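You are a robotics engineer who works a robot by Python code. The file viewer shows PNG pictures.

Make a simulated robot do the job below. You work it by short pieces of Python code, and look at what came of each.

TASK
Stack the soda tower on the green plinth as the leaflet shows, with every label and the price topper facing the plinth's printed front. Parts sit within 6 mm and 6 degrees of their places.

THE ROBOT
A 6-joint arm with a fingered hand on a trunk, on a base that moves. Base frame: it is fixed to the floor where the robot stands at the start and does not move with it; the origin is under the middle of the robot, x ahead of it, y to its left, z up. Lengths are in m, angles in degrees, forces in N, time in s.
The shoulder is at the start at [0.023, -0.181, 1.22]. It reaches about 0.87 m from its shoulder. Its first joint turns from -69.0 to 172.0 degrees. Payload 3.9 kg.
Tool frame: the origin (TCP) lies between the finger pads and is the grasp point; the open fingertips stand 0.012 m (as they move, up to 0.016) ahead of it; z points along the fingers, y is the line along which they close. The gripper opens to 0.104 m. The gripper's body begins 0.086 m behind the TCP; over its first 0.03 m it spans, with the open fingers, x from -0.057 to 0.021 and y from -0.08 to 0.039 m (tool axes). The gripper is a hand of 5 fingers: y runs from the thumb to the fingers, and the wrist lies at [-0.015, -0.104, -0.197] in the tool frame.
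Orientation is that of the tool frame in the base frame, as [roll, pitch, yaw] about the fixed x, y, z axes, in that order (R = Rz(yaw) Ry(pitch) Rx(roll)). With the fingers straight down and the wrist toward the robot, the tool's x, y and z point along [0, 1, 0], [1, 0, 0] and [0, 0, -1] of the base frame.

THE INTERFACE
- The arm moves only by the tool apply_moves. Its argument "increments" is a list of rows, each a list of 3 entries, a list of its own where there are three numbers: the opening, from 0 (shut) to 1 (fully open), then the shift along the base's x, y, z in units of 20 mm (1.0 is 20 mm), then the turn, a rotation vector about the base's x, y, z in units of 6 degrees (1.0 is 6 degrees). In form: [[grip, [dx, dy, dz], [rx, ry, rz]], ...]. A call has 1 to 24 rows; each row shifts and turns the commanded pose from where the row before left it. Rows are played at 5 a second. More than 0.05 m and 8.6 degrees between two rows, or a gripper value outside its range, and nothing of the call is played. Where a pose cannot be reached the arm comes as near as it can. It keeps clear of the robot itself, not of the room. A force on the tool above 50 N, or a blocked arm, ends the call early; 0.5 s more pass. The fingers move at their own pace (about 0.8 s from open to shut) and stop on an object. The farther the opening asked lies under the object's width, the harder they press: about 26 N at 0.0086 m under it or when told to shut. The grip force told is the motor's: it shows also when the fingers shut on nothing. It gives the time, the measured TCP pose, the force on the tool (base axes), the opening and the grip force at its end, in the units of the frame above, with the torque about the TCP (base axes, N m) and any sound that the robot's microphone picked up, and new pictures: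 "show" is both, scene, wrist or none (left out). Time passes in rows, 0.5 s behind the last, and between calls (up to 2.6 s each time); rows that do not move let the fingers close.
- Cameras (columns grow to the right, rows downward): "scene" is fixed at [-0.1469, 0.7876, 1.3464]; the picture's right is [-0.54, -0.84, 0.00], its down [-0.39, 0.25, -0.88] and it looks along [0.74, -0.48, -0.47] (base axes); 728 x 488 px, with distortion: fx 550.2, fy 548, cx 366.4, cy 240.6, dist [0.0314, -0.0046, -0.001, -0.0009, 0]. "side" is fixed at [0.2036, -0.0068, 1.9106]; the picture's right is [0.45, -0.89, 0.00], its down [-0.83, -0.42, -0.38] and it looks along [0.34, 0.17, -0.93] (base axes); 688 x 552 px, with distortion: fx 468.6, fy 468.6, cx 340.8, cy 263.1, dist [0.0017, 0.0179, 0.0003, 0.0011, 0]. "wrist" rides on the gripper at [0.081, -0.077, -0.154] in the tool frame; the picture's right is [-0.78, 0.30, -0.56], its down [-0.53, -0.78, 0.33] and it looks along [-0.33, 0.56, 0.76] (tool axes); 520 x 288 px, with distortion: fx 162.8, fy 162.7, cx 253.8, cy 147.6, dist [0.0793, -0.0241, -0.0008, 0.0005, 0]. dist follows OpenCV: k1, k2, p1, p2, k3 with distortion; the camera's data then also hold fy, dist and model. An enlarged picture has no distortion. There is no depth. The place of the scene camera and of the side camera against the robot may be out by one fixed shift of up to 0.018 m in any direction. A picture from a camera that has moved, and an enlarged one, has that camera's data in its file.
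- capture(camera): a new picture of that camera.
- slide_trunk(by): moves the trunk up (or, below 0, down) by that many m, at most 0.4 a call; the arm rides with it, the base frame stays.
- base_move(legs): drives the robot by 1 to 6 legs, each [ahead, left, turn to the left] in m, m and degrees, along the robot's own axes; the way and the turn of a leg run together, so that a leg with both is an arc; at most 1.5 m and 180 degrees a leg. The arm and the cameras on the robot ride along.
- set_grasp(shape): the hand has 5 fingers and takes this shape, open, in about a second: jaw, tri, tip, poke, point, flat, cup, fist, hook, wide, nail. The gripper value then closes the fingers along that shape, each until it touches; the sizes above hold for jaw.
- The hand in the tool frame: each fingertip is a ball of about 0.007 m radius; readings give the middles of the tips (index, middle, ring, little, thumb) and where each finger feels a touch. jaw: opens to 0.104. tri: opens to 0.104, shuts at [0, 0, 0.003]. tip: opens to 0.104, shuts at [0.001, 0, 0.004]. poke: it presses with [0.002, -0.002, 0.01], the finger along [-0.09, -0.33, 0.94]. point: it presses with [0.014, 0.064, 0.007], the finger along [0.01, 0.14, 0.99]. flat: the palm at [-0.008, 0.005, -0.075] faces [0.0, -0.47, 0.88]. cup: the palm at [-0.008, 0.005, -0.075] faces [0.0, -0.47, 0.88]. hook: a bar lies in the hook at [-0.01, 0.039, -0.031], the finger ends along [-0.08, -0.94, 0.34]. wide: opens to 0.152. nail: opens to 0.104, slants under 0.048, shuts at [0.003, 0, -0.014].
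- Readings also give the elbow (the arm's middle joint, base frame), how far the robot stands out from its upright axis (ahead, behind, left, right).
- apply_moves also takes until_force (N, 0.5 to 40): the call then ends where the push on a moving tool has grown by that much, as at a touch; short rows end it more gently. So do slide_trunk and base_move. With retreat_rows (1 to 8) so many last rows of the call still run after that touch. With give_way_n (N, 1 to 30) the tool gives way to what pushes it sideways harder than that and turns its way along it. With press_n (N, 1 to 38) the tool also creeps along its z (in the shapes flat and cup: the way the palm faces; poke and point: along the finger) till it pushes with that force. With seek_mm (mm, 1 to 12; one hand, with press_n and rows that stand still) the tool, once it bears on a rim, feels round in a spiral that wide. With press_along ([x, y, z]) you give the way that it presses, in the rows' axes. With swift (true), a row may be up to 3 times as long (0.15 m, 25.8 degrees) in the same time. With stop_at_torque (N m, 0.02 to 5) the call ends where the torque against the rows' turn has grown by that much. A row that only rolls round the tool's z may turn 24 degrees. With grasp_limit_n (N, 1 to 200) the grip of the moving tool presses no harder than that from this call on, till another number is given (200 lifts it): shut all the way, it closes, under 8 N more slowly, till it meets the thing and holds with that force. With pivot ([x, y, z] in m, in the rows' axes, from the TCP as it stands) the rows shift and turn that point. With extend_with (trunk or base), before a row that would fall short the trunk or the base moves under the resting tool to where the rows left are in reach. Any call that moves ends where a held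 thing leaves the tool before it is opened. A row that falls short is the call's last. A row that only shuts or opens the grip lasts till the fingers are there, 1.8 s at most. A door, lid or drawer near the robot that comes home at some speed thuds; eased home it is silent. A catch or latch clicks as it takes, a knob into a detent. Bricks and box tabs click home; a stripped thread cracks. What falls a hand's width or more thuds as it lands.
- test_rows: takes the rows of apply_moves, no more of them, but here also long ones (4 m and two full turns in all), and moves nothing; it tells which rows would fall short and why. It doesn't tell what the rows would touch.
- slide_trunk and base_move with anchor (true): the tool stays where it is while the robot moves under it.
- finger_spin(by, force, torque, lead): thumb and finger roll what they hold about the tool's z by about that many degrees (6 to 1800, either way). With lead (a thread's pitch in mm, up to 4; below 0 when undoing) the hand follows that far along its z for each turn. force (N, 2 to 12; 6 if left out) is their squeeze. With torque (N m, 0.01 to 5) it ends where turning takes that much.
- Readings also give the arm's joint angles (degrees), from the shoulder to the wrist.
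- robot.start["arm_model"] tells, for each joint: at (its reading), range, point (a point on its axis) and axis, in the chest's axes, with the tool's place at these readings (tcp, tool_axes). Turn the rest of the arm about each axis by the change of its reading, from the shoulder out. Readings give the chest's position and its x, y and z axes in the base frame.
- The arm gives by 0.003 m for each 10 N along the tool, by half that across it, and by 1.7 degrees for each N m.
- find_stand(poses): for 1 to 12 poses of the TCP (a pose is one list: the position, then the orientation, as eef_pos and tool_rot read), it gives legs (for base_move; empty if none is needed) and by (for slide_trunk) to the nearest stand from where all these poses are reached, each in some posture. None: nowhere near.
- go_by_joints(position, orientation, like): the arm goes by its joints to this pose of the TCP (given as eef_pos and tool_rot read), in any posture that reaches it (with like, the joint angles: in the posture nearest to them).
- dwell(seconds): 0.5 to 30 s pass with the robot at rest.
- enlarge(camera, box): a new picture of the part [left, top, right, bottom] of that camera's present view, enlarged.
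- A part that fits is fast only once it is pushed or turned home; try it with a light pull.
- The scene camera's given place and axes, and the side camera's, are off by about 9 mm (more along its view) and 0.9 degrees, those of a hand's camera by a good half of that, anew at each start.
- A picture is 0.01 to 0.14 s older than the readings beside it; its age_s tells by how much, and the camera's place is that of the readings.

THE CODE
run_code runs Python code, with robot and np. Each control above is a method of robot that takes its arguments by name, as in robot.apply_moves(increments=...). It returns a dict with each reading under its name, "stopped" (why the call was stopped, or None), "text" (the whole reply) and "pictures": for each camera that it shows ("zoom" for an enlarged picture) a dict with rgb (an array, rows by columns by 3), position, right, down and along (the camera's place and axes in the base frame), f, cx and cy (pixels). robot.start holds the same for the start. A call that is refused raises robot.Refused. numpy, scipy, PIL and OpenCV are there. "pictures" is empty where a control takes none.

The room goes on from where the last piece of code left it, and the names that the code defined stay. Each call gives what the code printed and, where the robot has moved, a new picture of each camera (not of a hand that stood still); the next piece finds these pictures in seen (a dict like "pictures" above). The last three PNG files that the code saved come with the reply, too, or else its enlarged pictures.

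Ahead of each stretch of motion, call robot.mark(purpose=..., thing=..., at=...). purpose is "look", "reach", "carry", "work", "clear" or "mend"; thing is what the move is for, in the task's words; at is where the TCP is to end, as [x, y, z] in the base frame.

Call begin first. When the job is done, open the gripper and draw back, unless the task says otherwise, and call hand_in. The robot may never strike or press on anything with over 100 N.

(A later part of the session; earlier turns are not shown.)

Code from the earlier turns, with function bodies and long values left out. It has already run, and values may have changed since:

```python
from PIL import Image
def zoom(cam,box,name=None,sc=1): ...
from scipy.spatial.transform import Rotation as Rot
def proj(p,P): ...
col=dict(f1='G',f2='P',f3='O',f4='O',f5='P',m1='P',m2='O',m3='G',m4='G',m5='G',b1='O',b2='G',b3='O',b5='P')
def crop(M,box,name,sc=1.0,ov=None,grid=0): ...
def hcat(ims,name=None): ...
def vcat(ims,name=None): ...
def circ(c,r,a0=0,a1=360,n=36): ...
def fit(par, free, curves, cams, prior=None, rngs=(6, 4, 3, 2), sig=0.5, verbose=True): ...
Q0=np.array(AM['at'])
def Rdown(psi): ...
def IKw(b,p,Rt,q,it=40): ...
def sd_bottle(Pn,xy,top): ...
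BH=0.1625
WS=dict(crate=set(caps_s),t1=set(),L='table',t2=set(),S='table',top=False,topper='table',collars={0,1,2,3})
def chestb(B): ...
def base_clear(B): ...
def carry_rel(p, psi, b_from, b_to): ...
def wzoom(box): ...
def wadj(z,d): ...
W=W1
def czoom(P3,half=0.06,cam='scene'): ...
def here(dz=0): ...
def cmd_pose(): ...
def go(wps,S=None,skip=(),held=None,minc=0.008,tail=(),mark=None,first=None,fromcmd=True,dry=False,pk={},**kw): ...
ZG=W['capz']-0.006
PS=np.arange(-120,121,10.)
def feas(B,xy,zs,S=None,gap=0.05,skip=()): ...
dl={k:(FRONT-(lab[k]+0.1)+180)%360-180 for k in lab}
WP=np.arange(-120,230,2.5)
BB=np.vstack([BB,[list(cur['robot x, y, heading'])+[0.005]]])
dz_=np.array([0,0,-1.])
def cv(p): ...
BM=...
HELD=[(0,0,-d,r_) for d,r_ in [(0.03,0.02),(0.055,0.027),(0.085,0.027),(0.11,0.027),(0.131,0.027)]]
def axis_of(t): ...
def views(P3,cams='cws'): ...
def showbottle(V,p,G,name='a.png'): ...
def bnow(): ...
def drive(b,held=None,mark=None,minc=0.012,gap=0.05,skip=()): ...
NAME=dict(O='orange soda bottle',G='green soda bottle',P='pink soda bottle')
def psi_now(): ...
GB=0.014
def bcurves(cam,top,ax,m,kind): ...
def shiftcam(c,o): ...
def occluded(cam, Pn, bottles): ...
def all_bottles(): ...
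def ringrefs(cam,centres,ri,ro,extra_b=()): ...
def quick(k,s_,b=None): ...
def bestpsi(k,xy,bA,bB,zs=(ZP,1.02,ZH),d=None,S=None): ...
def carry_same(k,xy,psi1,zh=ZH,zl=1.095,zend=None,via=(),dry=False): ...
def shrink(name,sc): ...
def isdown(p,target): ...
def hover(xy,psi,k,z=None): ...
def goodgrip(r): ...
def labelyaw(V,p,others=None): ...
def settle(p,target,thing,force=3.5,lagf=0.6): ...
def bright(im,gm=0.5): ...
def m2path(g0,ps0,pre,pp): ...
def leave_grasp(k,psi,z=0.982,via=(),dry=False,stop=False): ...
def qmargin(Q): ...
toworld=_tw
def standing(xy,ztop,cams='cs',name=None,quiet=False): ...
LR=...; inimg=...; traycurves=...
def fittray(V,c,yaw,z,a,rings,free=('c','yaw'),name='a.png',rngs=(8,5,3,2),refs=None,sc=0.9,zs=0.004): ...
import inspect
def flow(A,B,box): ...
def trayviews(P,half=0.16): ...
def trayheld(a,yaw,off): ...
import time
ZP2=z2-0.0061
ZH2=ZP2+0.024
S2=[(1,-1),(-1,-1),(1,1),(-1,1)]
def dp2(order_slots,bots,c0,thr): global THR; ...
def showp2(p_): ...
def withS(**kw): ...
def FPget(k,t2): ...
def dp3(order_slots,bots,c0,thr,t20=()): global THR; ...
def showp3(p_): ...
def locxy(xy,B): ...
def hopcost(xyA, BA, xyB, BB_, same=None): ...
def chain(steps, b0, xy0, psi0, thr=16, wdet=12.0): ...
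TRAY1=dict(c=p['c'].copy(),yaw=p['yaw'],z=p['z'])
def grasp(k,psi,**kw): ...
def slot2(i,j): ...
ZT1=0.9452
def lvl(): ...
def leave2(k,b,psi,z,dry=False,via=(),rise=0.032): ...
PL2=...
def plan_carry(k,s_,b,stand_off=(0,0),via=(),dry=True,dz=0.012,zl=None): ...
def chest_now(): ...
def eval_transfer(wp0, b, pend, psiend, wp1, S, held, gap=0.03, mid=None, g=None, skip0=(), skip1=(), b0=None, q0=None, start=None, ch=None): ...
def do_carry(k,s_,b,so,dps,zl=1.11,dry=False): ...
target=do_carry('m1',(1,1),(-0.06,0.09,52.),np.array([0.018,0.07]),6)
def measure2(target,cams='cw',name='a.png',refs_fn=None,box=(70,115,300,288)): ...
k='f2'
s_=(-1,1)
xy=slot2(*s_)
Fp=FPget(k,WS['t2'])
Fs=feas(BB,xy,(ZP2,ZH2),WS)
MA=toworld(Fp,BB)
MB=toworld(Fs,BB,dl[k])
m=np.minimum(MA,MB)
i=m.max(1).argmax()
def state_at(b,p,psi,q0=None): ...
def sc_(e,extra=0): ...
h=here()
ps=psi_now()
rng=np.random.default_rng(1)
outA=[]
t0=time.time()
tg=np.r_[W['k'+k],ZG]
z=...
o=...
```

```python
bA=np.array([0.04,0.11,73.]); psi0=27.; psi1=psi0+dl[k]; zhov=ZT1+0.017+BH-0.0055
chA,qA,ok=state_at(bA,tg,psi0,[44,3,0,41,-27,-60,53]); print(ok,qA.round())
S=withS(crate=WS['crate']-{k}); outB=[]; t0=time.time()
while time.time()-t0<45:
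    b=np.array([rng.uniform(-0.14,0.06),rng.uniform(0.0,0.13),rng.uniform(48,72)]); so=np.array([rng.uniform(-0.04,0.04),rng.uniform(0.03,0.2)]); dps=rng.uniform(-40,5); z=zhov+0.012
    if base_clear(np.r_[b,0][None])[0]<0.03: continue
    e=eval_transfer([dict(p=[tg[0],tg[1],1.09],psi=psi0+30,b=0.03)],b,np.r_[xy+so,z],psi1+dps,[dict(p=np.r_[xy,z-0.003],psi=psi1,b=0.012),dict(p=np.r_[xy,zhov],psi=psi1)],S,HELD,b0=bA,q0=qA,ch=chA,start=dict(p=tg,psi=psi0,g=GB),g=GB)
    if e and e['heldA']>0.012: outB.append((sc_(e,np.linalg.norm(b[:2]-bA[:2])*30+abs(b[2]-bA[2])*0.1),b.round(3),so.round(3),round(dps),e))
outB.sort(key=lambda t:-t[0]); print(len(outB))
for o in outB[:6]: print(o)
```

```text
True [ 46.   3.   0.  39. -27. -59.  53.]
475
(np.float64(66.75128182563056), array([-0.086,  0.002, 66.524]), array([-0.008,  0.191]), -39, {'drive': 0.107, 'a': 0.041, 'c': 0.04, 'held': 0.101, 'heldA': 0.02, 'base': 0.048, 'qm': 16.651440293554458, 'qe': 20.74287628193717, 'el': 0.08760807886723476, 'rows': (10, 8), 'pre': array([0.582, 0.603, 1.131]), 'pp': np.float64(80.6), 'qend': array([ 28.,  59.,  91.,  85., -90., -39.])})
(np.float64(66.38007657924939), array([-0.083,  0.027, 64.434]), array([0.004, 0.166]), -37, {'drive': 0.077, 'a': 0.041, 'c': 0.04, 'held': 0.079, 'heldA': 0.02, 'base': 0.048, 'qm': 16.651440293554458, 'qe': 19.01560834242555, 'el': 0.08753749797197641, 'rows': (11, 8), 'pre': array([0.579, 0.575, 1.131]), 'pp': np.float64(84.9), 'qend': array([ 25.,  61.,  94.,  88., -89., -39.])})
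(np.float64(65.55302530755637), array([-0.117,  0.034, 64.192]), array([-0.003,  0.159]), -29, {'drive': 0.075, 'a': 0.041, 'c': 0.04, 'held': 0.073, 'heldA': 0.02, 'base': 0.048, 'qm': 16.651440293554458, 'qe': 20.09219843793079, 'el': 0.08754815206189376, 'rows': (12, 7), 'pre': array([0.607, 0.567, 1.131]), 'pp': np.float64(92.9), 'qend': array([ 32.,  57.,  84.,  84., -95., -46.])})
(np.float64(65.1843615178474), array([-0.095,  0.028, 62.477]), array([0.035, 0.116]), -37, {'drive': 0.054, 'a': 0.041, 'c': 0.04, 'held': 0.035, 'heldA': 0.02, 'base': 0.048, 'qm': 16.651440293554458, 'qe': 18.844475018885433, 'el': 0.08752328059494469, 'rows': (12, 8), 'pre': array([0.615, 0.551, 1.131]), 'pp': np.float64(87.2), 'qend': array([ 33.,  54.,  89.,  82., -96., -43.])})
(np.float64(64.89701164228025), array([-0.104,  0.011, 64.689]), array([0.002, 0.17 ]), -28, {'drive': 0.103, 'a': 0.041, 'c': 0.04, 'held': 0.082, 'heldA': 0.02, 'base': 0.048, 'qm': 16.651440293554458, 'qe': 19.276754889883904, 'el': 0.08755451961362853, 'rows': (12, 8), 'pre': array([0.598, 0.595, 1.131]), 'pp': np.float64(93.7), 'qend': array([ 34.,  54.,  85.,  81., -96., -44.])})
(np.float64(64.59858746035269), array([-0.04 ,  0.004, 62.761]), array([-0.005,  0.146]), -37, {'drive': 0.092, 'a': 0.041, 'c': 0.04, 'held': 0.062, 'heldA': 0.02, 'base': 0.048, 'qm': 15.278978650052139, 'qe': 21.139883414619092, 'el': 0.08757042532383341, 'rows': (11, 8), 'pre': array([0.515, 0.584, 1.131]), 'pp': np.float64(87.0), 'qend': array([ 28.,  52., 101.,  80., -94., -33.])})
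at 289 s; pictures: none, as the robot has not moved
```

```python
def do_pick(k,b,psi0,so,z,dps,rise=0.034,via=()):
    h=here(); ps=psi_now(); tg=np.r_[W['k'+k],W['capz']-0.0045]; pend=np.r_[tg[:2]+so,z]
    wp0=[dict(p=h+[0,0,rise],psi=ps,b=0.01)]+list(via); wp1=[dict(p=tg+[0,0,0.04],psi=psi0,b=0.015),dict(p=tg,psi=psi0,v=0.08)]
    e=eval_transfer(wp0,b,pend,psi0+dps,wp1,WS,None,gap=0.046,g=0.046,skip1=(k,)); print(e)
    if not e or e['drive']<0.03: return None
    pre,pp=carry_rel(pend,psi0+dps,bnow(),b)
    r=go(wp0+[dict(p=pre,psi=pp)],first=0.046,mark=('reach',NAME[col[k]]),minc=0.005)
    if not r or r['stopped']: return None
    r=drive(b,mark=('reach',NAME[col[k]],pend),minc=0.02)
    if not r or r['stopped']: return None
    return go(wp1,skip=[k],tail=[GB],mark=('reach',NAME[col[k]]))
r=do_pick('f2',bA,27.,np.array([0.02,-0.01]),1.09,20,via=[dict(p=[0.60,0.30,1.134],psi=35,b=0.02)]); print(goodgrip(r))
PL2[(1,1)]=standing(slot2(1,1),lvl()[1],'cs')
```

```text
{'drive': 0.08, 'a': 0.016, 'c': 0.042, 'held': 1, 'heldA': 1, 'base': 0.048, 'qm': 17.13542246805821, 'qe': 20.768413648798806, 'el': 0.0860676472490321, 'rows': (8, 9), 'pre': array([0.613, 0.376, 1.09 ]), 'pp': np.float64(25.6), 'qend': array([ 43.,   3.,  43., -26., -61.,  52.])}
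  rows 8 IK True qmargin 17 dq/row 10 qend [48, 10, 72, -6, -85, 19] {'arm': (0.016, ('t2', 1, 1), 0, 31), 'tips': (0.004, ('t2', 1, 1), 0, 2)}
t 291.9 tcp [0.6123, 0.3753, 1.0914] rot [-179.5, 0.0, 115.4] psi 25.4 F [0.0, 0.4, -0.3] gap 0.0465 gf 0.0 q [47.9, 9.6, 0.0, 72.6, -6.1, -86.3, 19.4] base [-0.0619, 0.0933, 51.6] ch [-0.0734, 0.0715, 1.346]  
    ["joints allow a turn about the tool's z of: [70.0, -80.0]"]
   target [ 0.6132  0.3758  1.09   25.6   ] err [-0.0009 -0.0005  0.0014]
  base leg [ 0.063 -0.083 21.4  ] tcp end [0.561 0.619 1.094] {'arm': (0.085, ('t2', 1, 1), 0, 43), 'tips': (0.083, ('t2', 1, 1), 0, 2), 'base': 0.048}
t 293.6 tcp [0.564, 0.6137, 1.0938] rot [-179.8, 0.1, 136.8] psi 46.8 F [0.5, 1.0, 0.8] gap 0.0465 gf 0.1 q [47.7, 9.5, 0.0, 73.1, -6.2, -86.5, 19.4] base [0.0435, 0.1101, 72.9] ch [0.037, 0.0799, 1.3468]  
  rows 8 IK True qmargin 19 dq/row 9 qend [44, 3, 41, -27, -60, 53] {'arm': (0.042, 'f1', 16, 37), 'tips': (0.04, 'f1', 16, 0)}
t 296.8 tcp [0.5465, 0.6319, 0.9099] rot [-179.8, 0.2, 117.2] psi 27.2 F [-0.6, 1.0, 0.4] gap 0.0201 gf 21.6 q [43.9, 2.6, 0.0, 42.6, -26.5, -61.3, 51.9] base [0.0436, 0.1102, 72.9] ch [0.038, 0.0824, 1.3449]  
    ['touch: [[0.0068, 0.0141, 0.0041], [-0.0075, 0.0132, 0.0032], -, -, [-0.0004, -0.015, 0.0029]]', "joints allow a turn about the tool's z of: [20.0, -80.0]"]
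   target [ 0.5455  0.6293  0.9108 27.    ] err [ 0.001   0.0026 -0.0009]
True
standing [0.5953 0.2497 1.1077] off mm [ 2.1 -0.8 -0. ] label {'cL': -0.3, 'sR': 0.4}
at 297 s; pictures: scene, wrist, side, 626_zoom.png, 627_zoom.png
```

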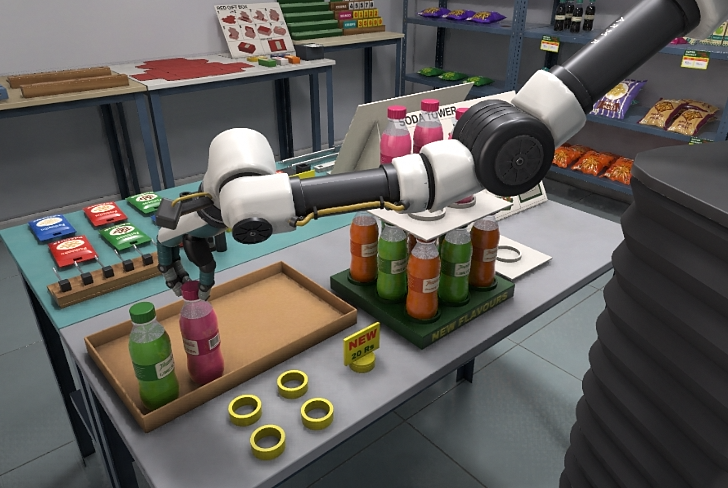

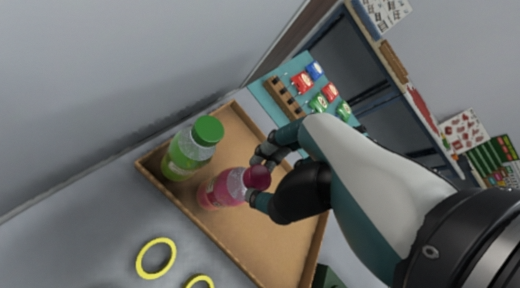

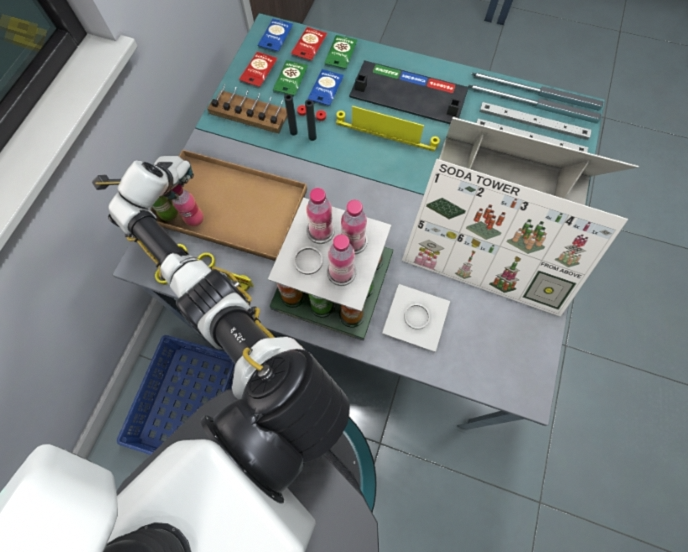

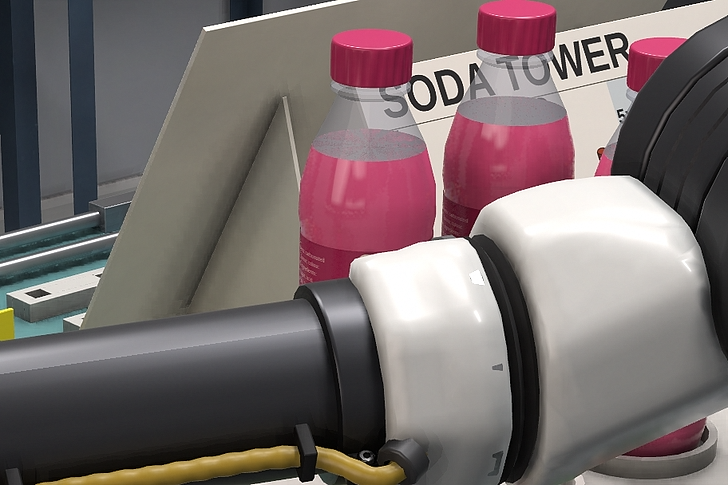

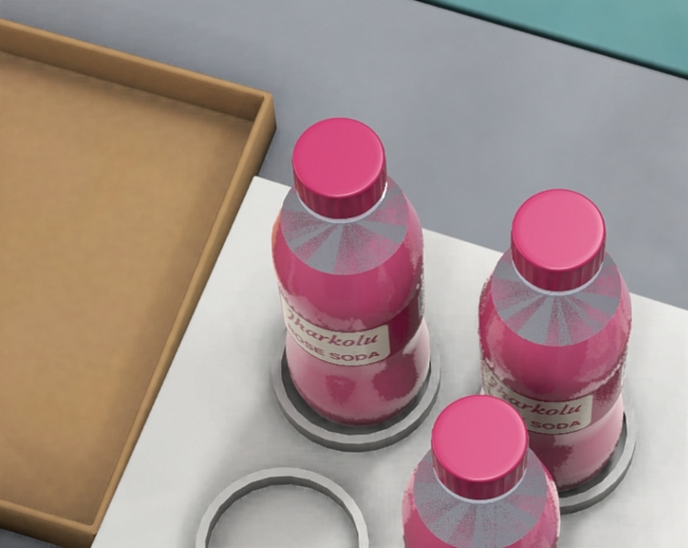

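```python
def do_carry(k,s_,b,so,dps,zl=1.11,dry=False,fr=0.6):
    xy=slot2(*s_); h=here(); ps=psi_now(); psi1=ps+dl[k]; zhov=ZT1+0.017+BH-(W['capz']-h[2]); S=withS(crate=WS['crate']-{k}); z=zhov+0.012
    pre,pp=carry_rel(np.r_[xy+so,z],psi1+dps,bnow(),b)
    wp0=[dict(p=h+[0,0,0.02],psi=ps,b=0.01),dict(p=[h[0],h[1],zl],psi=ps+(pp-ps)*fr,b=0.03)]
    wp1=[dict(p=np.r_[xy+so*0.12,z-0.002],psi=psi1,b=0.012),dict(p=np.r_[xy,zhov],psi=psi1)]
    e=eval_transfer(wp0,b,np.r_[xy+so,z],psi1+dps,wp1,S,HELD); print(e)
    if dry or not e or e['drive']<0.03: return None
    WS['crate']=WS['crate']-{k}
    r=go(wp0+[dict(p=pre,psi=pp)],held=HELD,mark=('carry',NAME[col[k]]),pk=dict(acc=0.35))
    if not r or r['stopped']: return None
    r=drive(b,held=HELD,gap=0.03,mark=('carry',NAME[col[k]],np.r_[xy+so,z]),minc=0.015)
    if not r or r['stopped']: return None
    r=go(wp1,held=HELD,mark=('carry',NAME[col[k]]),pk=dict(acc=0.35))
    return np.r_[xy,ZT1] if r and not r['stopped'] else None
target=do_carry('f2',(-1,1),(-0.08,0.015,65.),np.array([-0.008,0.17]),-37,zl=1.09,fr=0.75)
if target is not None: p=measure2(target,cams='cws')
```

```text
{'drive': 0.081, 'a': 0.039, 'c': 0.04, 'held': 0.083, 'heldA': 0.018, 'base': 0.049, 'qm': 18.87271893792318, 'qe': 18.87271893792318, 'el': 0.08374434438950878, 'rows': (11, 8), 'pre': array([0.572, 0.582, 1.131]), 'pp': np.float64(84.6), 'qend': array([ 25.,  61.,  94.,  88., -89., -39.])}
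  rows 11 IK True qmargin 21 dq/row 10 qend [48, 23, 81, 30, -94, -12] {'arm': (0.041, 'f1', 0, 37), 'tips': (0.039, 'f1', 0, 0), 'held': (0.018, 'f1', 4, 2)}
t 299.5 tcp [0.572, 0.5802, 1.1314] rot [-179.6, -0.1, 174.7] psi 84.7 F [-0.4, 0.5, -2.2] gap 0.0201 gf 18.1 q [48.4, 22.7, 0.0, 81.4, 29.1, -94.6, -12.2] base [0.0436, 0.1102, 72.9] ch [0.0399, 0.0811, 1.3456]  
    ['touch: [[0.008, 0.0139, 0.0037], [-0.0065, 0.0129, 0.0038], -, -, [0.0006, -0.0145, 0.0028]]', "joints allow a turn about the tool's z of: [120.0, -50.0]"]
   target [ 0.5716  0.5824  1.1313 84.5639] err [ 0.0004 -0.0022  0.0001]
  base leg [-0.133  0.081 -7.9  ] tcp end [0.506 0.41  1.135] {'arm': (0.083, ('t2', -1, -1), 3, 5), 'tips': (0.142, ('t2', 1, 1), 20, 2), 'held': (0.085, 'L', 20, 4), 'base': 0.049}
t 301.6 tcp [0.5093, 0.4109, 1.1305] rot [-179.6, 0.3, 166.6] psi 76.6 F [0.1, 0.1, -2.6] gap 0.02 gf 18.3 q [48.4, 22.5, 0.0, 81.2, 28.6, -94.4, -12.5] base [-0.0869, 0.0139, 65.0] ch [-0.0901, -0.0114, 1.3456]  
    ['touch: [[0.0084, 0.0141, 0.0037], [-0.0066, 0.0131, 0.0046], -, -, [-0.0006, -0.0146, 0.0036]]']
  rows 8 IK True qmargin 19 dq/row 11 qend [25, 61, 94, 88, -89, -39] {'arm': (0.04, ('t2', -1, -1), 16, 31), 'tips': (0.032, ('t2', -1, -1), 16, 2), 'held': (0.008, 'L', 16, 4)}
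t 303.8 tcp [0.5164, 0.2413, 1.121] rot [-179.9, -0.1, -156.4] psi 113.6 F [0.0, -0.7, -2.2] gap 0.02 gf 18.1 q [25.5, 61.2, 0.0, 94.8, 87.7, -89.4, -37.8] base [-0.0867, 0.014, 65.0] ch [-0.0895, -0.0142, 1.3461]  
    ['touch: [[0.0091, 0.0127, 0.0039], [-0.0068, 0.0129, 0.0049], -, -, [0.0004, -0.0152, 0.0028]]', "joints allow a turn about the tool's z of: [110.0, -20.0]"]
   target [  0.5159   0.2401   1.1193 113.6639] err [0.0005 0.0012 0.0017]
   o [-1.9 -1.7 -0.9] [ 0.13  0.02 -0.03] cmd-meas [-0.7 -0.9 -1.3] tilt [0.11 0.08] top-target [ 1.  -3.1] bottom-target [ 1.3 -2.8 17.8] label {'cL': -0.1, 'sR': 0.7, 'wR': 1.2}
at 304 s; pictures: scene, wrist, side, a.png
```

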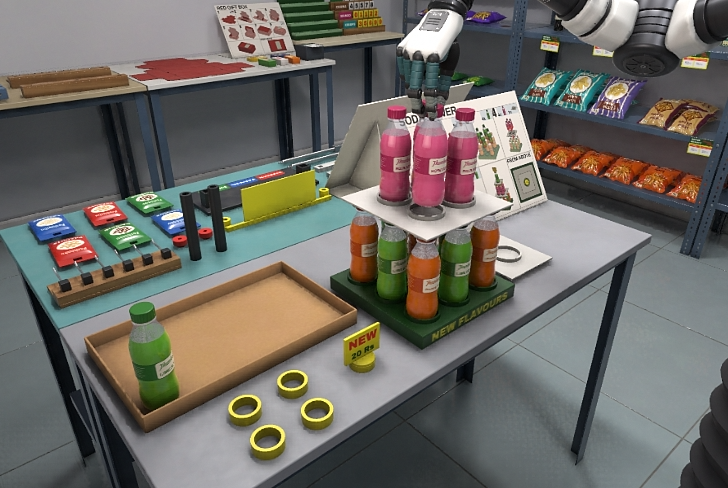

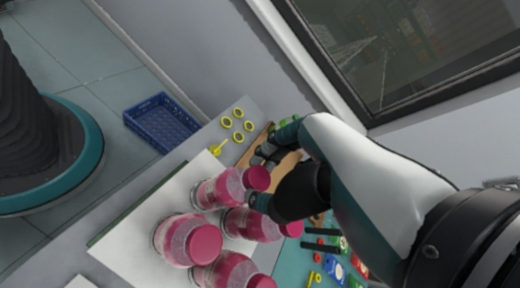

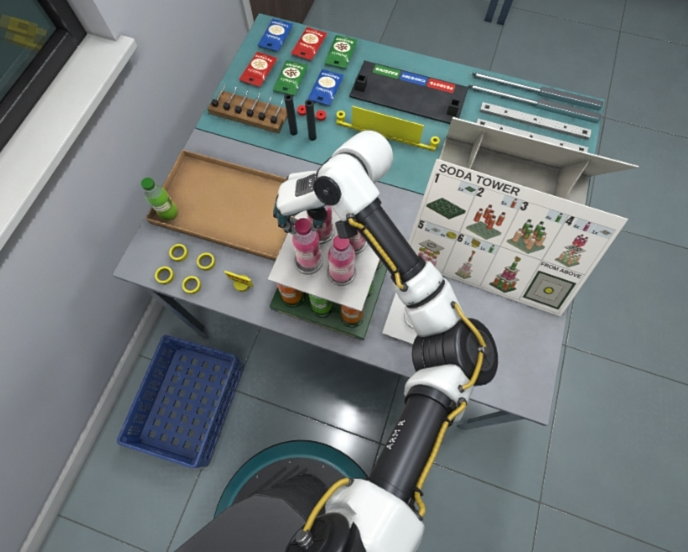

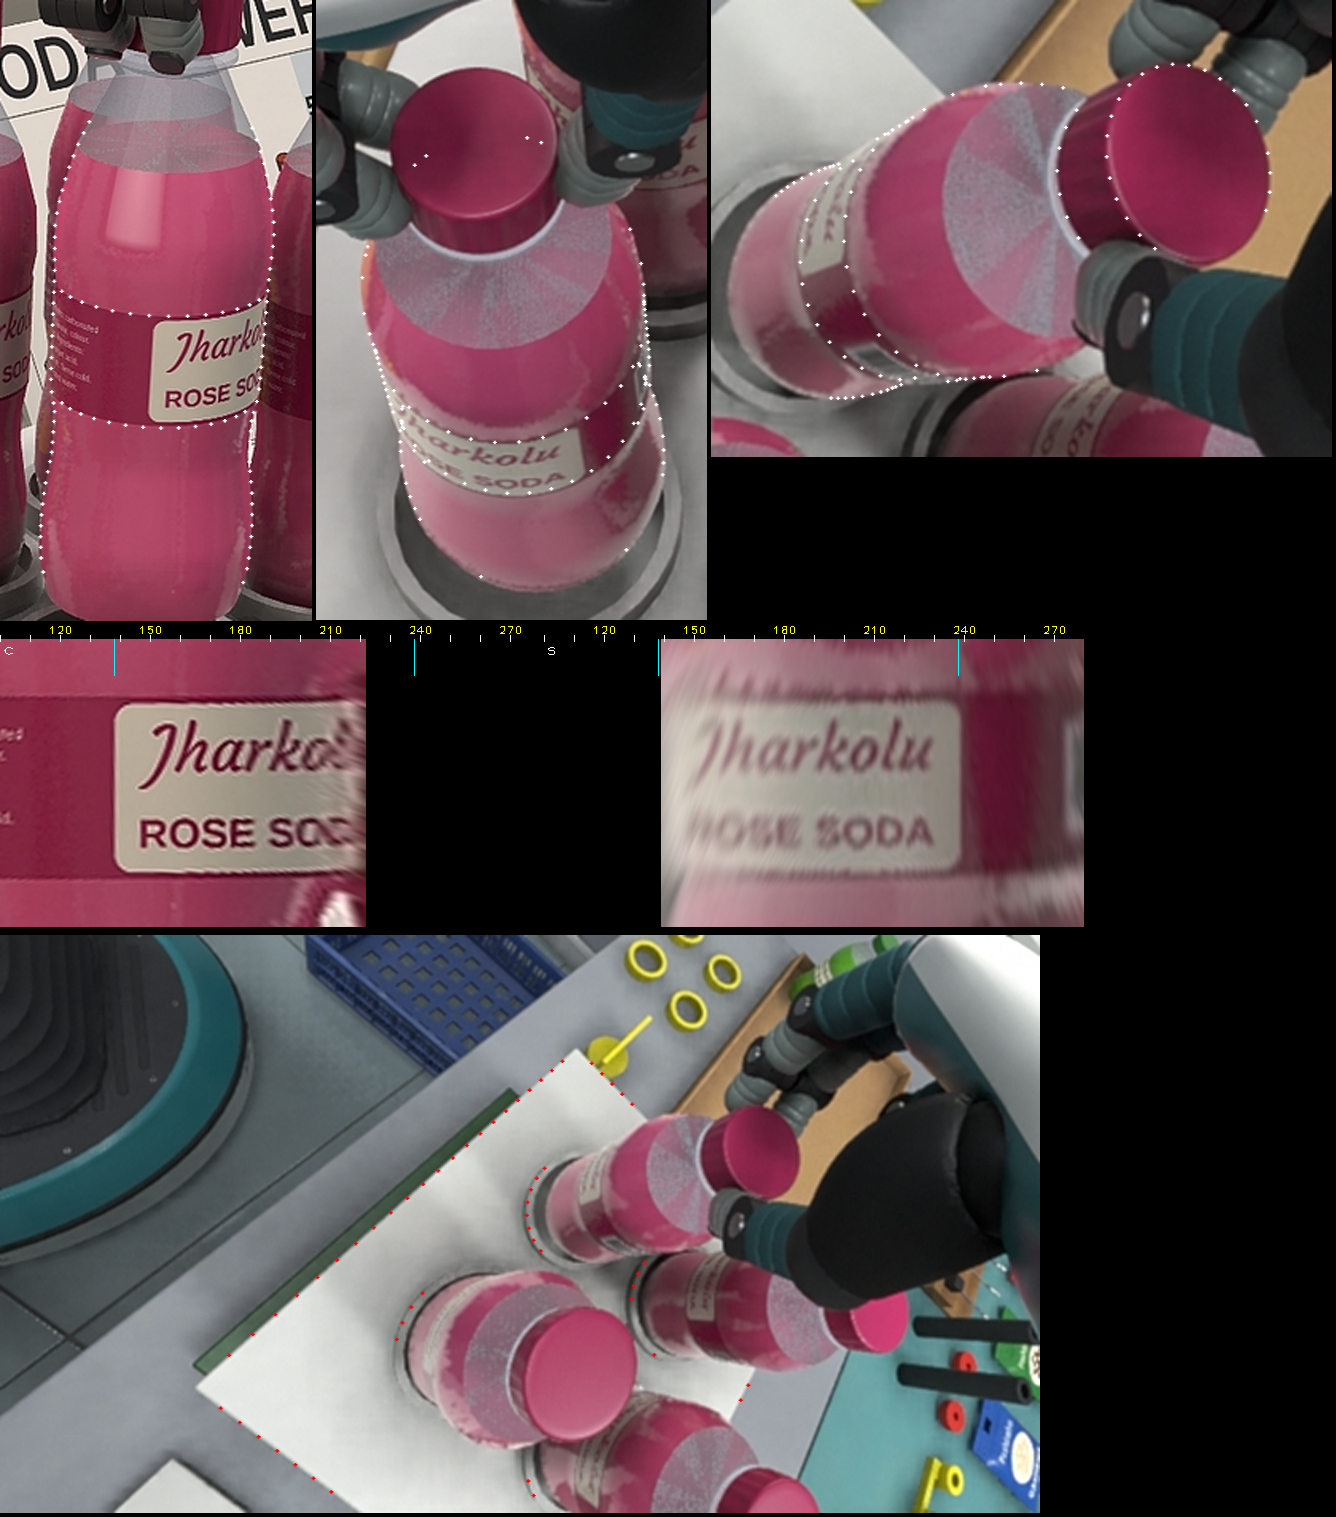

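```python
r=settle(p,target,NAME['P'],lagf=0.5)
p=measure2(target,cams='cws'); print(isdown(p,target))
z=zoom('side',[400,150,640,330]) if False else None
```

```text
settled: tcp [0.5153, 0.2423, 1.1029] aim [0.5158 0.2448 1.1017] F [0.8, 0.4, 0.0] stop
   o [-2.4 -0.7 -1.1] [ 0.19 -0.06  0.06] cmd-meas [-0.1  1.6 -1.2] tilt [0.26 0.01] top-target [0.2 0.2] bottom-target [ 0.9  0.2 -0.4] label {'cL': -0.8, 'sR': -0.3, 'wR': 0.4}
True
at 306 s; pictures: scene, wrist, side, a.png
```

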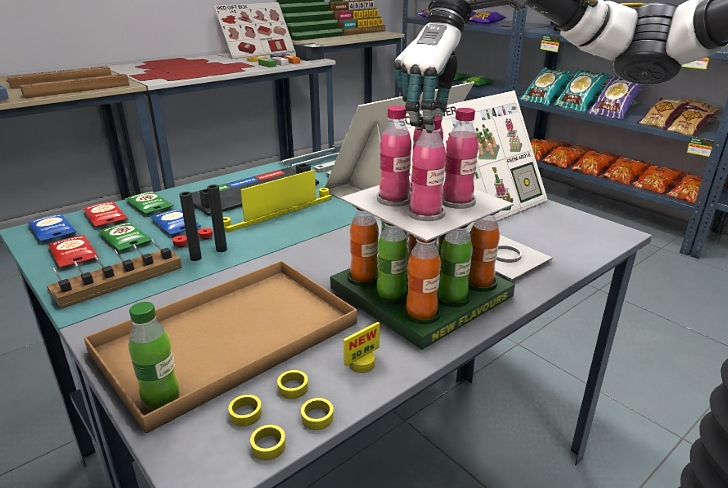

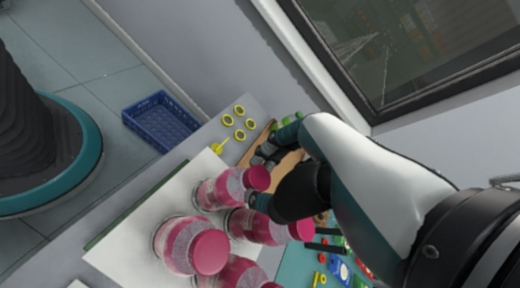

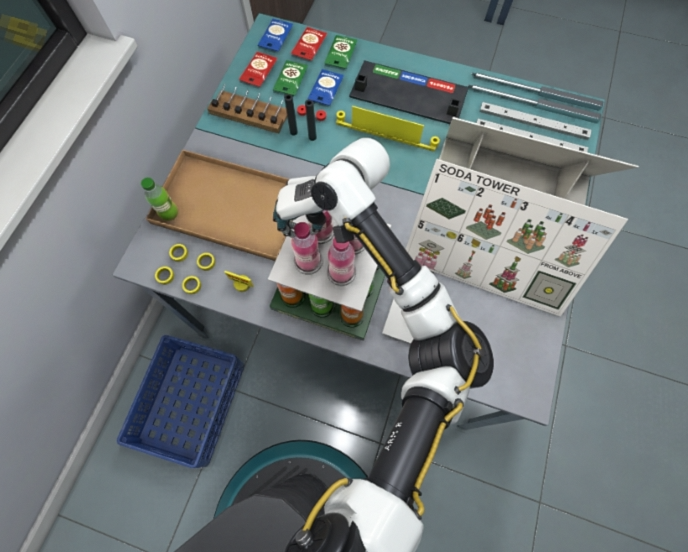

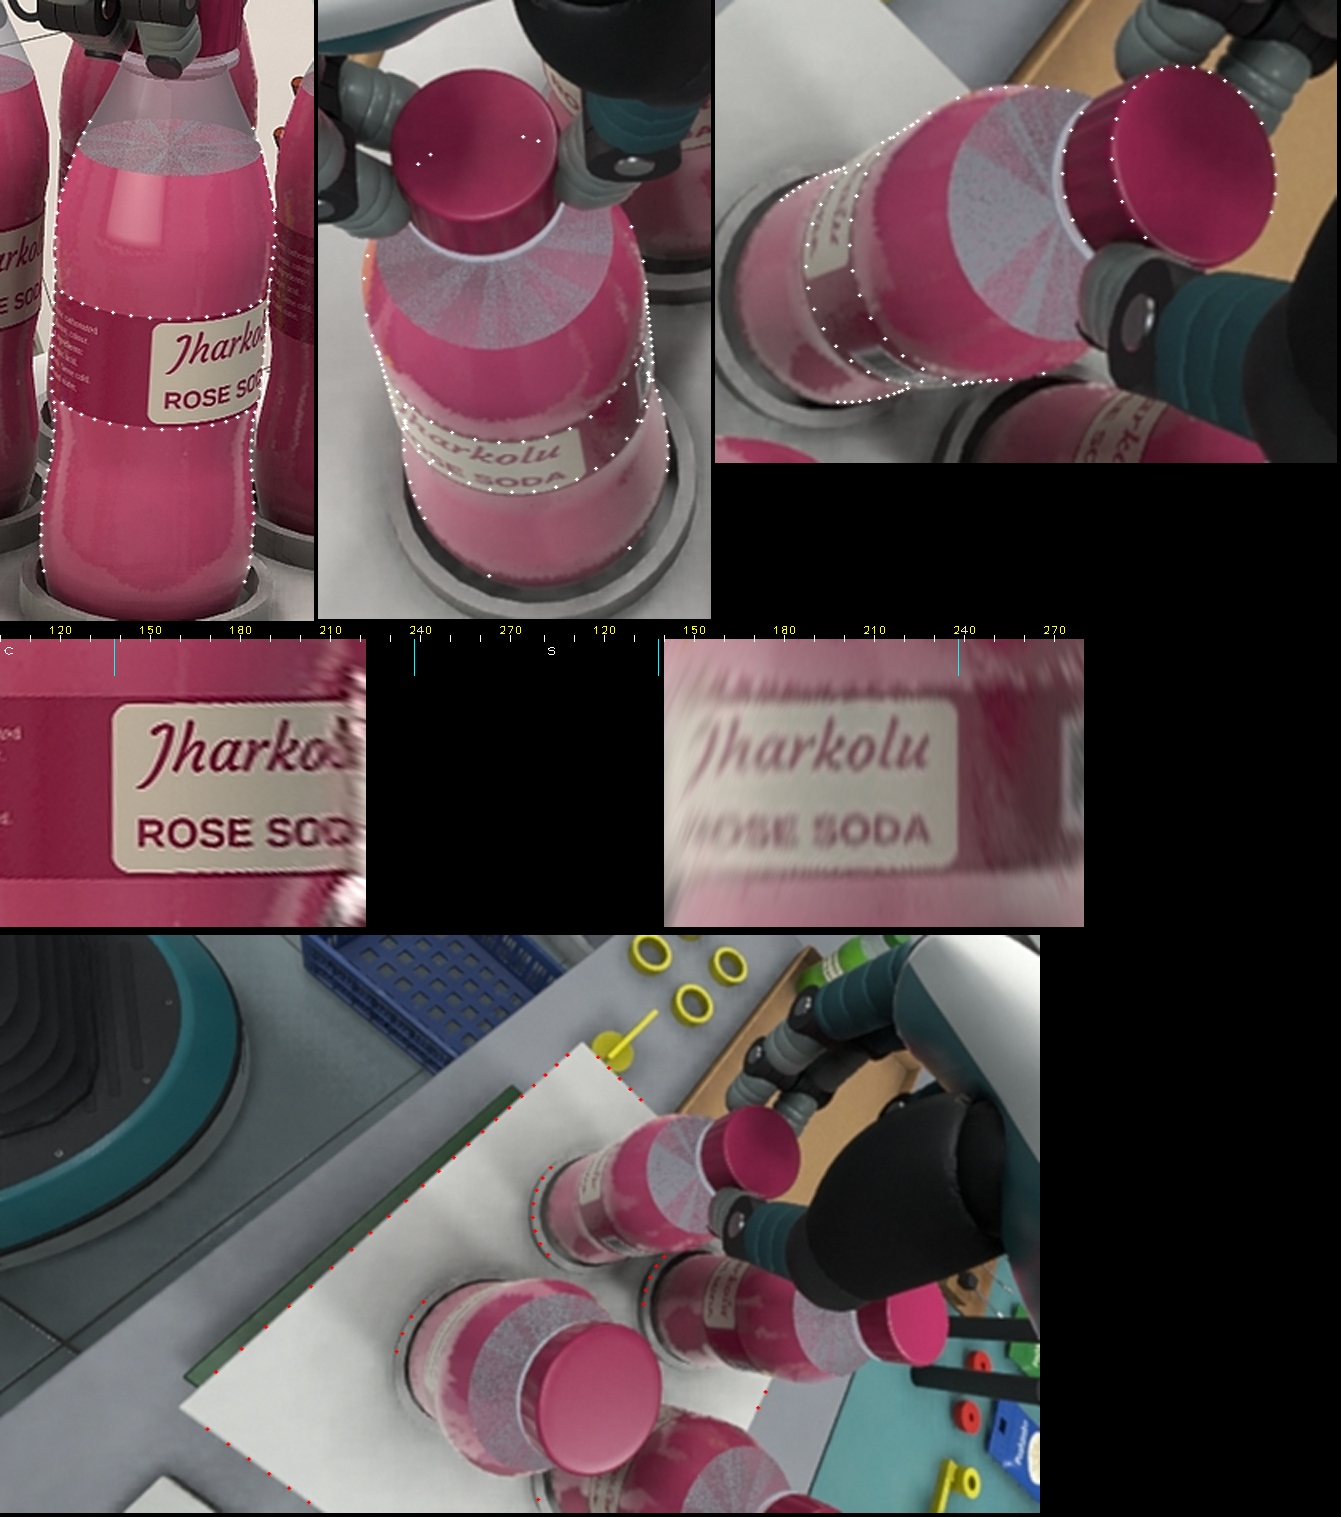

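```python
WS['t2']=WS['t2']|{(-1,1)}
z=zoom('side',[400,165,635,320]); Image.fromarray(z['rgb']).resize((1376,int(1376*z['rgb'].shape[0]/z['rgb'].shape[1]))).save('a.png')
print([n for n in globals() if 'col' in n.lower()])
print(BM['PR'] if 'PR' in BM else BM); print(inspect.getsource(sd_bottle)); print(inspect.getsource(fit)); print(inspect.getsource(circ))
```

```text
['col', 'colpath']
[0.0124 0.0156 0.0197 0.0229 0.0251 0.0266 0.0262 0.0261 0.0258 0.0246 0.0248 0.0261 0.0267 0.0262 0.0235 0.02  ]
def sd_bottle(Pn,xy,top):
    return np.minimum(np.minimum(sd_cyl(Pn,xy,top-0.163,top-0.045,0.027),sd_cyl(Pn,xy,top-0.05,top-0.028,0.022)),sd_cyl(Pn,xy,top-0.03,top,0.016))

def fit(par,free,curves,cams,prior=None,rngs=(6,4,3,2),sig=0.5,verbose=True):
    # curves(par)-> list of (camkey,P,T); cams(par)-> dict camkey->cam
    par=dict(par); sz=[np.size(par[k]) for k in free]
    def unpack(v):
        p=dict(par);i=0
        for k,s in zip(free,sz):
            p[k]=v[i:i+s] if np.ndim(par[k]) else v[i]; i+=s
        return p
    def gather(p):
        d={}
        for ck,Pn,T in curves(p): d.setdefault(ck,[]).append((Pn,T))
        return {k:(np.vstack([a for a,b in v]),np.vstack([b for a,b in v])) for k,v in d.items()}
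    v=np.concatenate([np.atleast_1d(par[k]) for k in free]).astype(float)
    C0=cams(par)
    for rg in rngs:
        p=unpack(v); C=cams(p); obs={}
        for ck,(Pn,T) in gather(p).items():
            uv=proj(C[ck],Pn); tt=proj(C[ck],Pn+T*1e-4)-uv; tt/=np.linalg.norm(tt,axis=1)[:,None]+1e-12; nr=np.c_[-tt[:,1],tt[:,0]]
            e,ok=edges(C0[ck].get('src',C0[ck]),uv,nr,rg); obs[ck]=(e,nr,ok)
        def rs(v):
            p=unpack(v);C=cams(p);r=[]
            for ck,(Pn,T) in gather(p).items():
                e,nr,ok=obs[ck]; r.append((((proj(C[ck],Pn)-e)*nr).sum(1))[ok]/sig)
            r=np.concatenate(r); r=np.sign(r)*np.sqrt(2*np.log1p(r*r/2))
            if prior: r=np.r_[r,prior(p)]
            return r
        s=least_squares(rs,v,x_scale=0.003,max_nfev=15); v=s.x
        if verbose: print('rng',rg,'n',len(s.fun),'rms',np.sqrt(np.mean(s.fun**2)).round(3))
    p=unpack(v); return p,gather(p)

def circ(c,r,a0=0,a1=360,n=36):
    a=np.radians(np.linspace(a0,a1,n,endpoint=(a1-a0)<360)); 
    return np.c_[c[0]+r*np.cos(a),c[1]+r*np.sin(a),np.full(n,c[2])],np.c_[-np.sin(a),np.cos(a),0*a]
at 306 s; pictures: a.png
```

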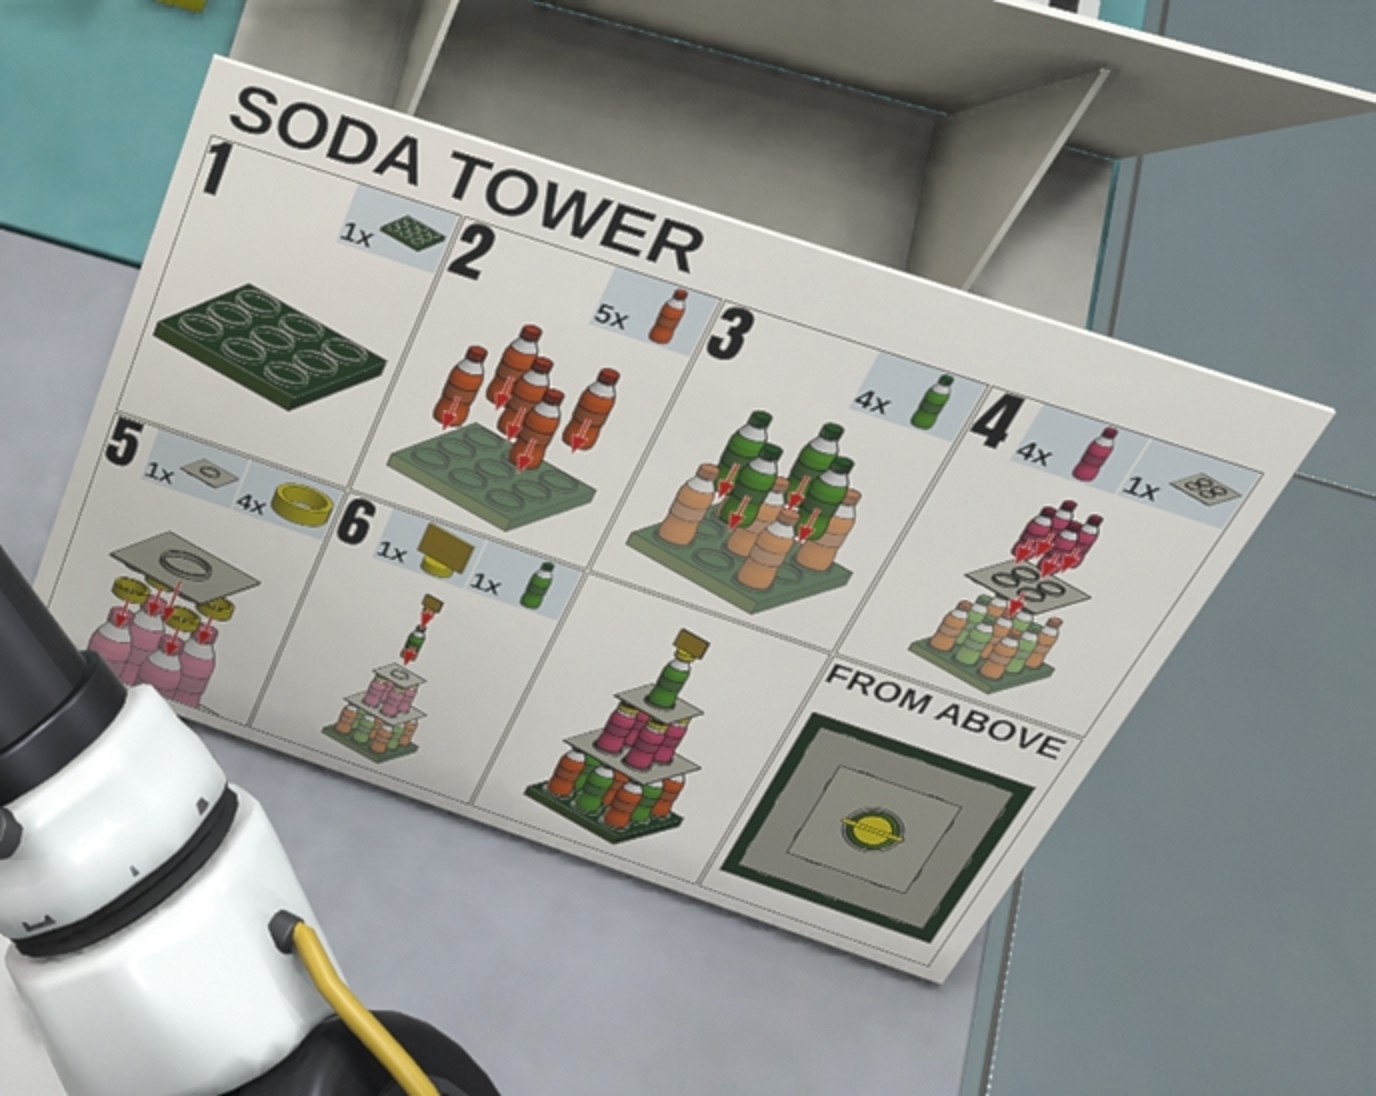

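```python
print({k:BM[k] for k in BM if k!='PR'}, dz_ if 'dz_' in globals() else None)
def collarcurves(cam,c,t=(0,0),hgt=0.016):
    # c: centre of the top face
    ax=axis_of(np.array(t)); Rm=Rot.align_vectors([-ax],[[0,0,1.]])[0].as_matrix(); C=[]
    for rr,dzz,sg in ((W['cro'],0,-1),(W['cri'],0,0),(W['cro'],-hgt,1)):
        Pn,T_=circ([0,0,dzz],rr,n=32); rad=Pn*[1,1,0]/rr; Pn=c+Pn@Rm.T; rad=rad@Rm.T; v=cam['position']-Pn; v/=np.linalg.norm(v,axis=1)[:,None]; f=(v*rad).sum(1)
        m=(f<-0.03) if sg==-1 else (f>0.1) if sg==1 else (f>0.05)
        C.append((Pn,T_@Rm.T,m))
    return C
def fitcollar_table(xy,name=None):
    c0=np.r_[xy,0.766]; V={'c':czoom(c0,0.05),'s':czoom(c0,0.05,'side')}; mk={k_:[x[2] for x in collarcurves(c_,c0)] for k_,c_ in V.items()}
    cv=lambda p:[(k_,x[0][m],x[1][m]) for k_,c_ in V.items() for x,m in zip(collarcurves(c_,p['c']),mk[k_]) if m.any()]
    p,G=fit(dict(c=c0),['c'],cv,lambda p:V,lambda q:(q['c']-c0)/[0.005,0.005,0.0005],rngs=(12,8,5,3,2),sig=0.7,verbose=False)
    if name: hcat([crop(V[k_],[0,0,999,999],None,1,[(proj(V[k_],G[k_][0]),(255,0,0))]) for k_ in G],name)
    return p['c']
for i in range(4):
    c=fitcollar_table(WS['colpos'][i],'a.png' if i==3 else None); print(i,c,((c[:2]-WS['colpos'][i])*1000).round(1)); WS['colpos'][i]=c[:2]
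t0=time.time()
B3=np.array([[x,y,a,0.005] for x in np.arange(-0.06,0.17,0.03) for y in (0.03,0.06,0.09,0.11,0.13) for a in np.arange(45,91,5.)]); B3=B3[base_clear(B3)>0.028]; print(len(B3))
FC={}; 
for i in range(4): FC[i]=feas(B3,WS['colpos'][i],(0.764,0.82,0.9),WS,gap=0.056,skip=(('col',i),))
FK={s_:feas(B3,slot2(*s_),(1.095,1.135),WS,gap=0.04,skip=[('t2',)+t for t in S2]) for s_ in S2}
print(time.time()-t0)
for i in range(4):
    for s_ in S2:
        m=np.minimum(FC[i].max(1),FK[s_].max(1)); j=m.argmax(); print(i,s_,m[j].round(1),B3[j,:3].round(2),'psi pick',PS[FC[i][j].argmax()]+B3[j,2],'place',PS[FK[s_][j].argmax()]+B3[j,2])
```

```text
{'dl0': np.float64(0.07464926375368679), 'rl0': np.float64(0.026425233198309663), 'dl1': np.float64(0.10368155522410044), 'rl1': np.float64(0.02490475556253148), 'dq': 0.0405, 'rq': 0.0208, 'dw': 0.151, 'rw': 0.026, 'db': 0.1605, 'rb': 0.02} [ 0.  0. -1.]
0 [0.441  0.609  0.7658] [ 1.4 -0.2]
1 [0.3707 0.605  0.7658] [-2.9  0. ]
2 [0.453  0.5297 0.7656] [ 2.2 -0.4]
3 [0.3806 0.5267 0.7657] [-4.1  0.9]
351
24.776752710342407
0 (1, -1) -0.3 [ 0.06  0.13 60.  ] psi pick 70.0 place 170.0
0 (-1, -1) -6.9 [ 0.12  0.13 55.  ] psi pick 65.0 place 175.0
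0 (1, 1) 9.2 [ 0.15  0.11 65.  ] psi pick 105.0 place 175.0
0 (-1, 1) 9.3 [ 0.15  0.11 65.  ] psi pick 105.0 place 185.0
1 (1, -1) 1.3 [ 0.    0.11 65.  ] psi pick 75.0 place 165.0
1 (-1, -1) 0.8 [ 0.06  0.13 55.  ] psi pick 95.0 place 175.0
1 (1, 1) 7.9 [ 0.09  0.11 65.  ] psi pick 105.0 place 165.0
1 (-1, 1) 6.2 [ 0.12  0.11 65.  ] psi pick 115.0 place 185.0
2 (1, -1) 11.2 [ 0.03  0.11 55.  ] psi pick 85.0 place 5.0
2 (-1, -1) 8.5 [ 0.15  0.03 65.  ] psi pick 95.0 place 185.0
2 (1, 1) 15.5 [ 0.06  0.13 55.  ] psi pick 105.0 place 125.0
2 (-1, 1) 15.6 [ 0.06  0.09 60.  ] psi pick 90.0 place 150.0
3 (1, -1) 13.2 [-0.03  0.11 55.  ] psi pick 95.0 place 5.0
3 (-1, -1) 10.3 [ 0.    0.09 55.  ] psi pick 95.0 place 145.0
3 (1, 1) 19.0 [-0.06  0.11 60.  ] psi pick 80.0 place 110.0
3 (-1, 1) 15.6 [ 0.    0.09 60.  ] psi pick 100.0 place 140.0
at 306 s; pictures: a.png
```

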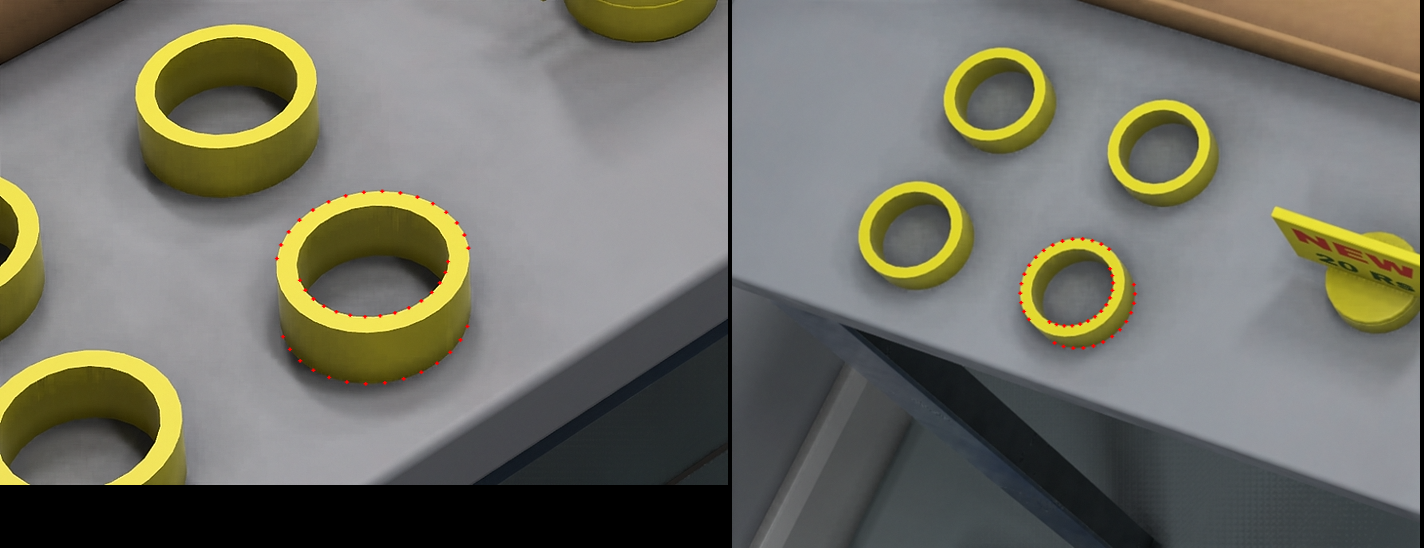

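```python
B4=np.array([[x,y,a,0.005] for x in np.arange(-0.15,0.07,0.03) for y in (0.03,0.06,0.09,0.11,0.13) for a in np.arange(45,76,5.)]); B4=B4[base_clear(B4)>0.03]; print(len(B4))
FK={s_:feas(B4,slot2(*s_),(1.095,1.135),WS,gap=0.04,skip=[('t2',)+t for t in S2]) for s_ in S2}
mk_=np.min([FK[s_].max(1) for s_ in S2],axis=0); good=np.where(mk_>14)[0]; print(len(good))
Bg=B4[good]; tab={}
for d in (0.005,-0.05,-0.1,-0.15):
    Bd=Bg.copy(); Bd[:,3]=d
    for i in range(4): tab[i,d]=feas(Bd,WS['colpos'][i],(0.764,0.84),WS,gap=0.056,skip=(('col',i),))
for n_,b in enumerate(Bg):
    row=[[int(tab[i,d][n_].max()) for d in (0.005,-0.05,-0.1,-0.15)] for i in range(4)]
    if min(max(x) for x in row)>12: print(b[:3].round(2),[int(FK[s_][good[n_]].max()) for s_ in S2],row)
```

```text
231
48
at 306 s; pictures: none, as the robot has not moved
```

```python
for n_,b in enumerate(Bg):
    row=[[int(tab[i,d][n_].max()) for d in (0.005,-0.05,-0.1,-0.15)] for i in range(4)]
    if b[1]>0.08: print(b[:3].round(2),[int(FK[s_][good[n_]].max()) for s_ in S2],row)
```

```text
[-0.15  0.09 45.  ] [27, 22, 29, 18] [[-50, -50, -50, -50], [-50, -50, -50, -50], [-50, -50, -50, -50], [-50, -50, -50, 7]]
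[-0.15  0.09 50.  ] [28, 27, 27, 20] [[-50, -50, -50, -50], [-50, -50, -50, -50], [-50, -50, -50, -50], [-50, -50, 0, 15]]
[-0.15  0.09 55.  ] [28, 21, 28, 27] [[-50, -50, -50, -50], [-50, -50, -50, -50], [-50, -50, -50, -50], [-50, -50, 15, 21]]
[-0.15  0.11 45.  ] [27, 24, 28, 18] [[-50, -50, -50, -50], [-50, -50, -50, -50], [-50, -50, -50, -50], [-50, -50, 0, 12]]
[-0.15  0.11 50.  ] [29, 25, 27, 22] [[-50, -50, -50, -50], [-50, -50, -50, -50], [-50, -50, -50, -50], [-50, -50, 15, 18]]
[-0.15  0.11 55.  ] [26, 18, 28, 27] [[-50, -50, -50, -50], [-50, -50, -50, -9], [-50, -50, -50, 9], [-50, 6, 22, 25]]
[-0.12  0.09 45.  ] [24, 22, 24, 15] [[-50, -50, -50, -50], [-50, -50, -50, -50], [-50, -50, -50, -50], [-50, -50, 0, 9]]
[-0.12  0.09 50.  ] [27, 24, 24, 19] [[-50, -50, -50, -50], [-50, -50, -50, -50], [-50, -50, -50, -10], [-50, -50, 13, 16]]
[-0.12  0.09 55.  ] [26, 15, 26, 27] [[-50, -50, -50, -50], [-50, -50, -50, -50], [-50, -50, -50, 12], [-50, 6, 19, 22]]
[-0.12  0.11 45.  ] [24, 26, 23, 16] [[-50, -50, -50, -50], [-50, -50, -50, -50], [-50, -50, -50, -15], [-50, -50, 10, 13]]
[-0.12  0.11 50.  ] [29, 20, 24, 22] [[-50, -50, -50, -50], [-50, -50, -50, -50], [-50, -50, -50, 11], [-50, 6, 16, 19]]
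[-0.09  0.09 50.  ] [28, 20, 21, 19] [[-50, -50, -50, -50], [-50, -50, -50, -50], [-50, -50, -50, 13], [-50, 5, 13, 15]]
[-0.09  0.11 45.  ] [23, 26, 20, 14] [[-50, -50, -50, -50], [-50, -50, -50, -50], [-50, -50, -50, 11], [-50, 6, 10, 12]]
[-0.09  0.11 50.  ] [27, 18, 22, 23] [[-50, -50, -50, -50], [-50, -50, -50, 6], [-50, -50, 7, 17], [-50, 13, 16, 17]]
[-0.06  0.09 50.  ] [26, 19, 19, 19] [[-50, -50, -50, -50], [-50, -50, -50, 2], [-50, -50, 8, 15], [-50, 9, 12, 13]]
[-0.06  0.11 50.  ] [24, 15, 21, 24] [[-50, -50, -50, -50], [-50, -50, -1, 7], [-50, -6, 15, 18], [-1, 12, 15, 16]]
[-0.03  0.09 50.  ] [25, 18, 18, 19] [[-50, -50, -50, -50], [-50, -50, -50, 3], [-50, -7, 13, 16], [-11, 10, 11, 13]]
[ 0.    0.09 50.  ] [23, 14, 17, 19] [[-50, -50, -50, -9], [-50, -50, -50, 2], [-50, 8, 12, 14], [4, 8, 9, 10]]
[ 0.06  0.09 50.  ] [18, 16, 16, 14] [[-50, -50, -7, 1], [-50, -50, -50, -50], [0, 8, 10, 11], [3, 4, 4, 4]]
[ 0.06  0.13 45.  ] [17, 16, 14, 15] [[-50, -50, -50, 0], [-50, -50, -50, 0], [4, 7, 7, 8], [1, 2, 2, 1]]
at 306 s; pictures: none, as the robot has not moved
```

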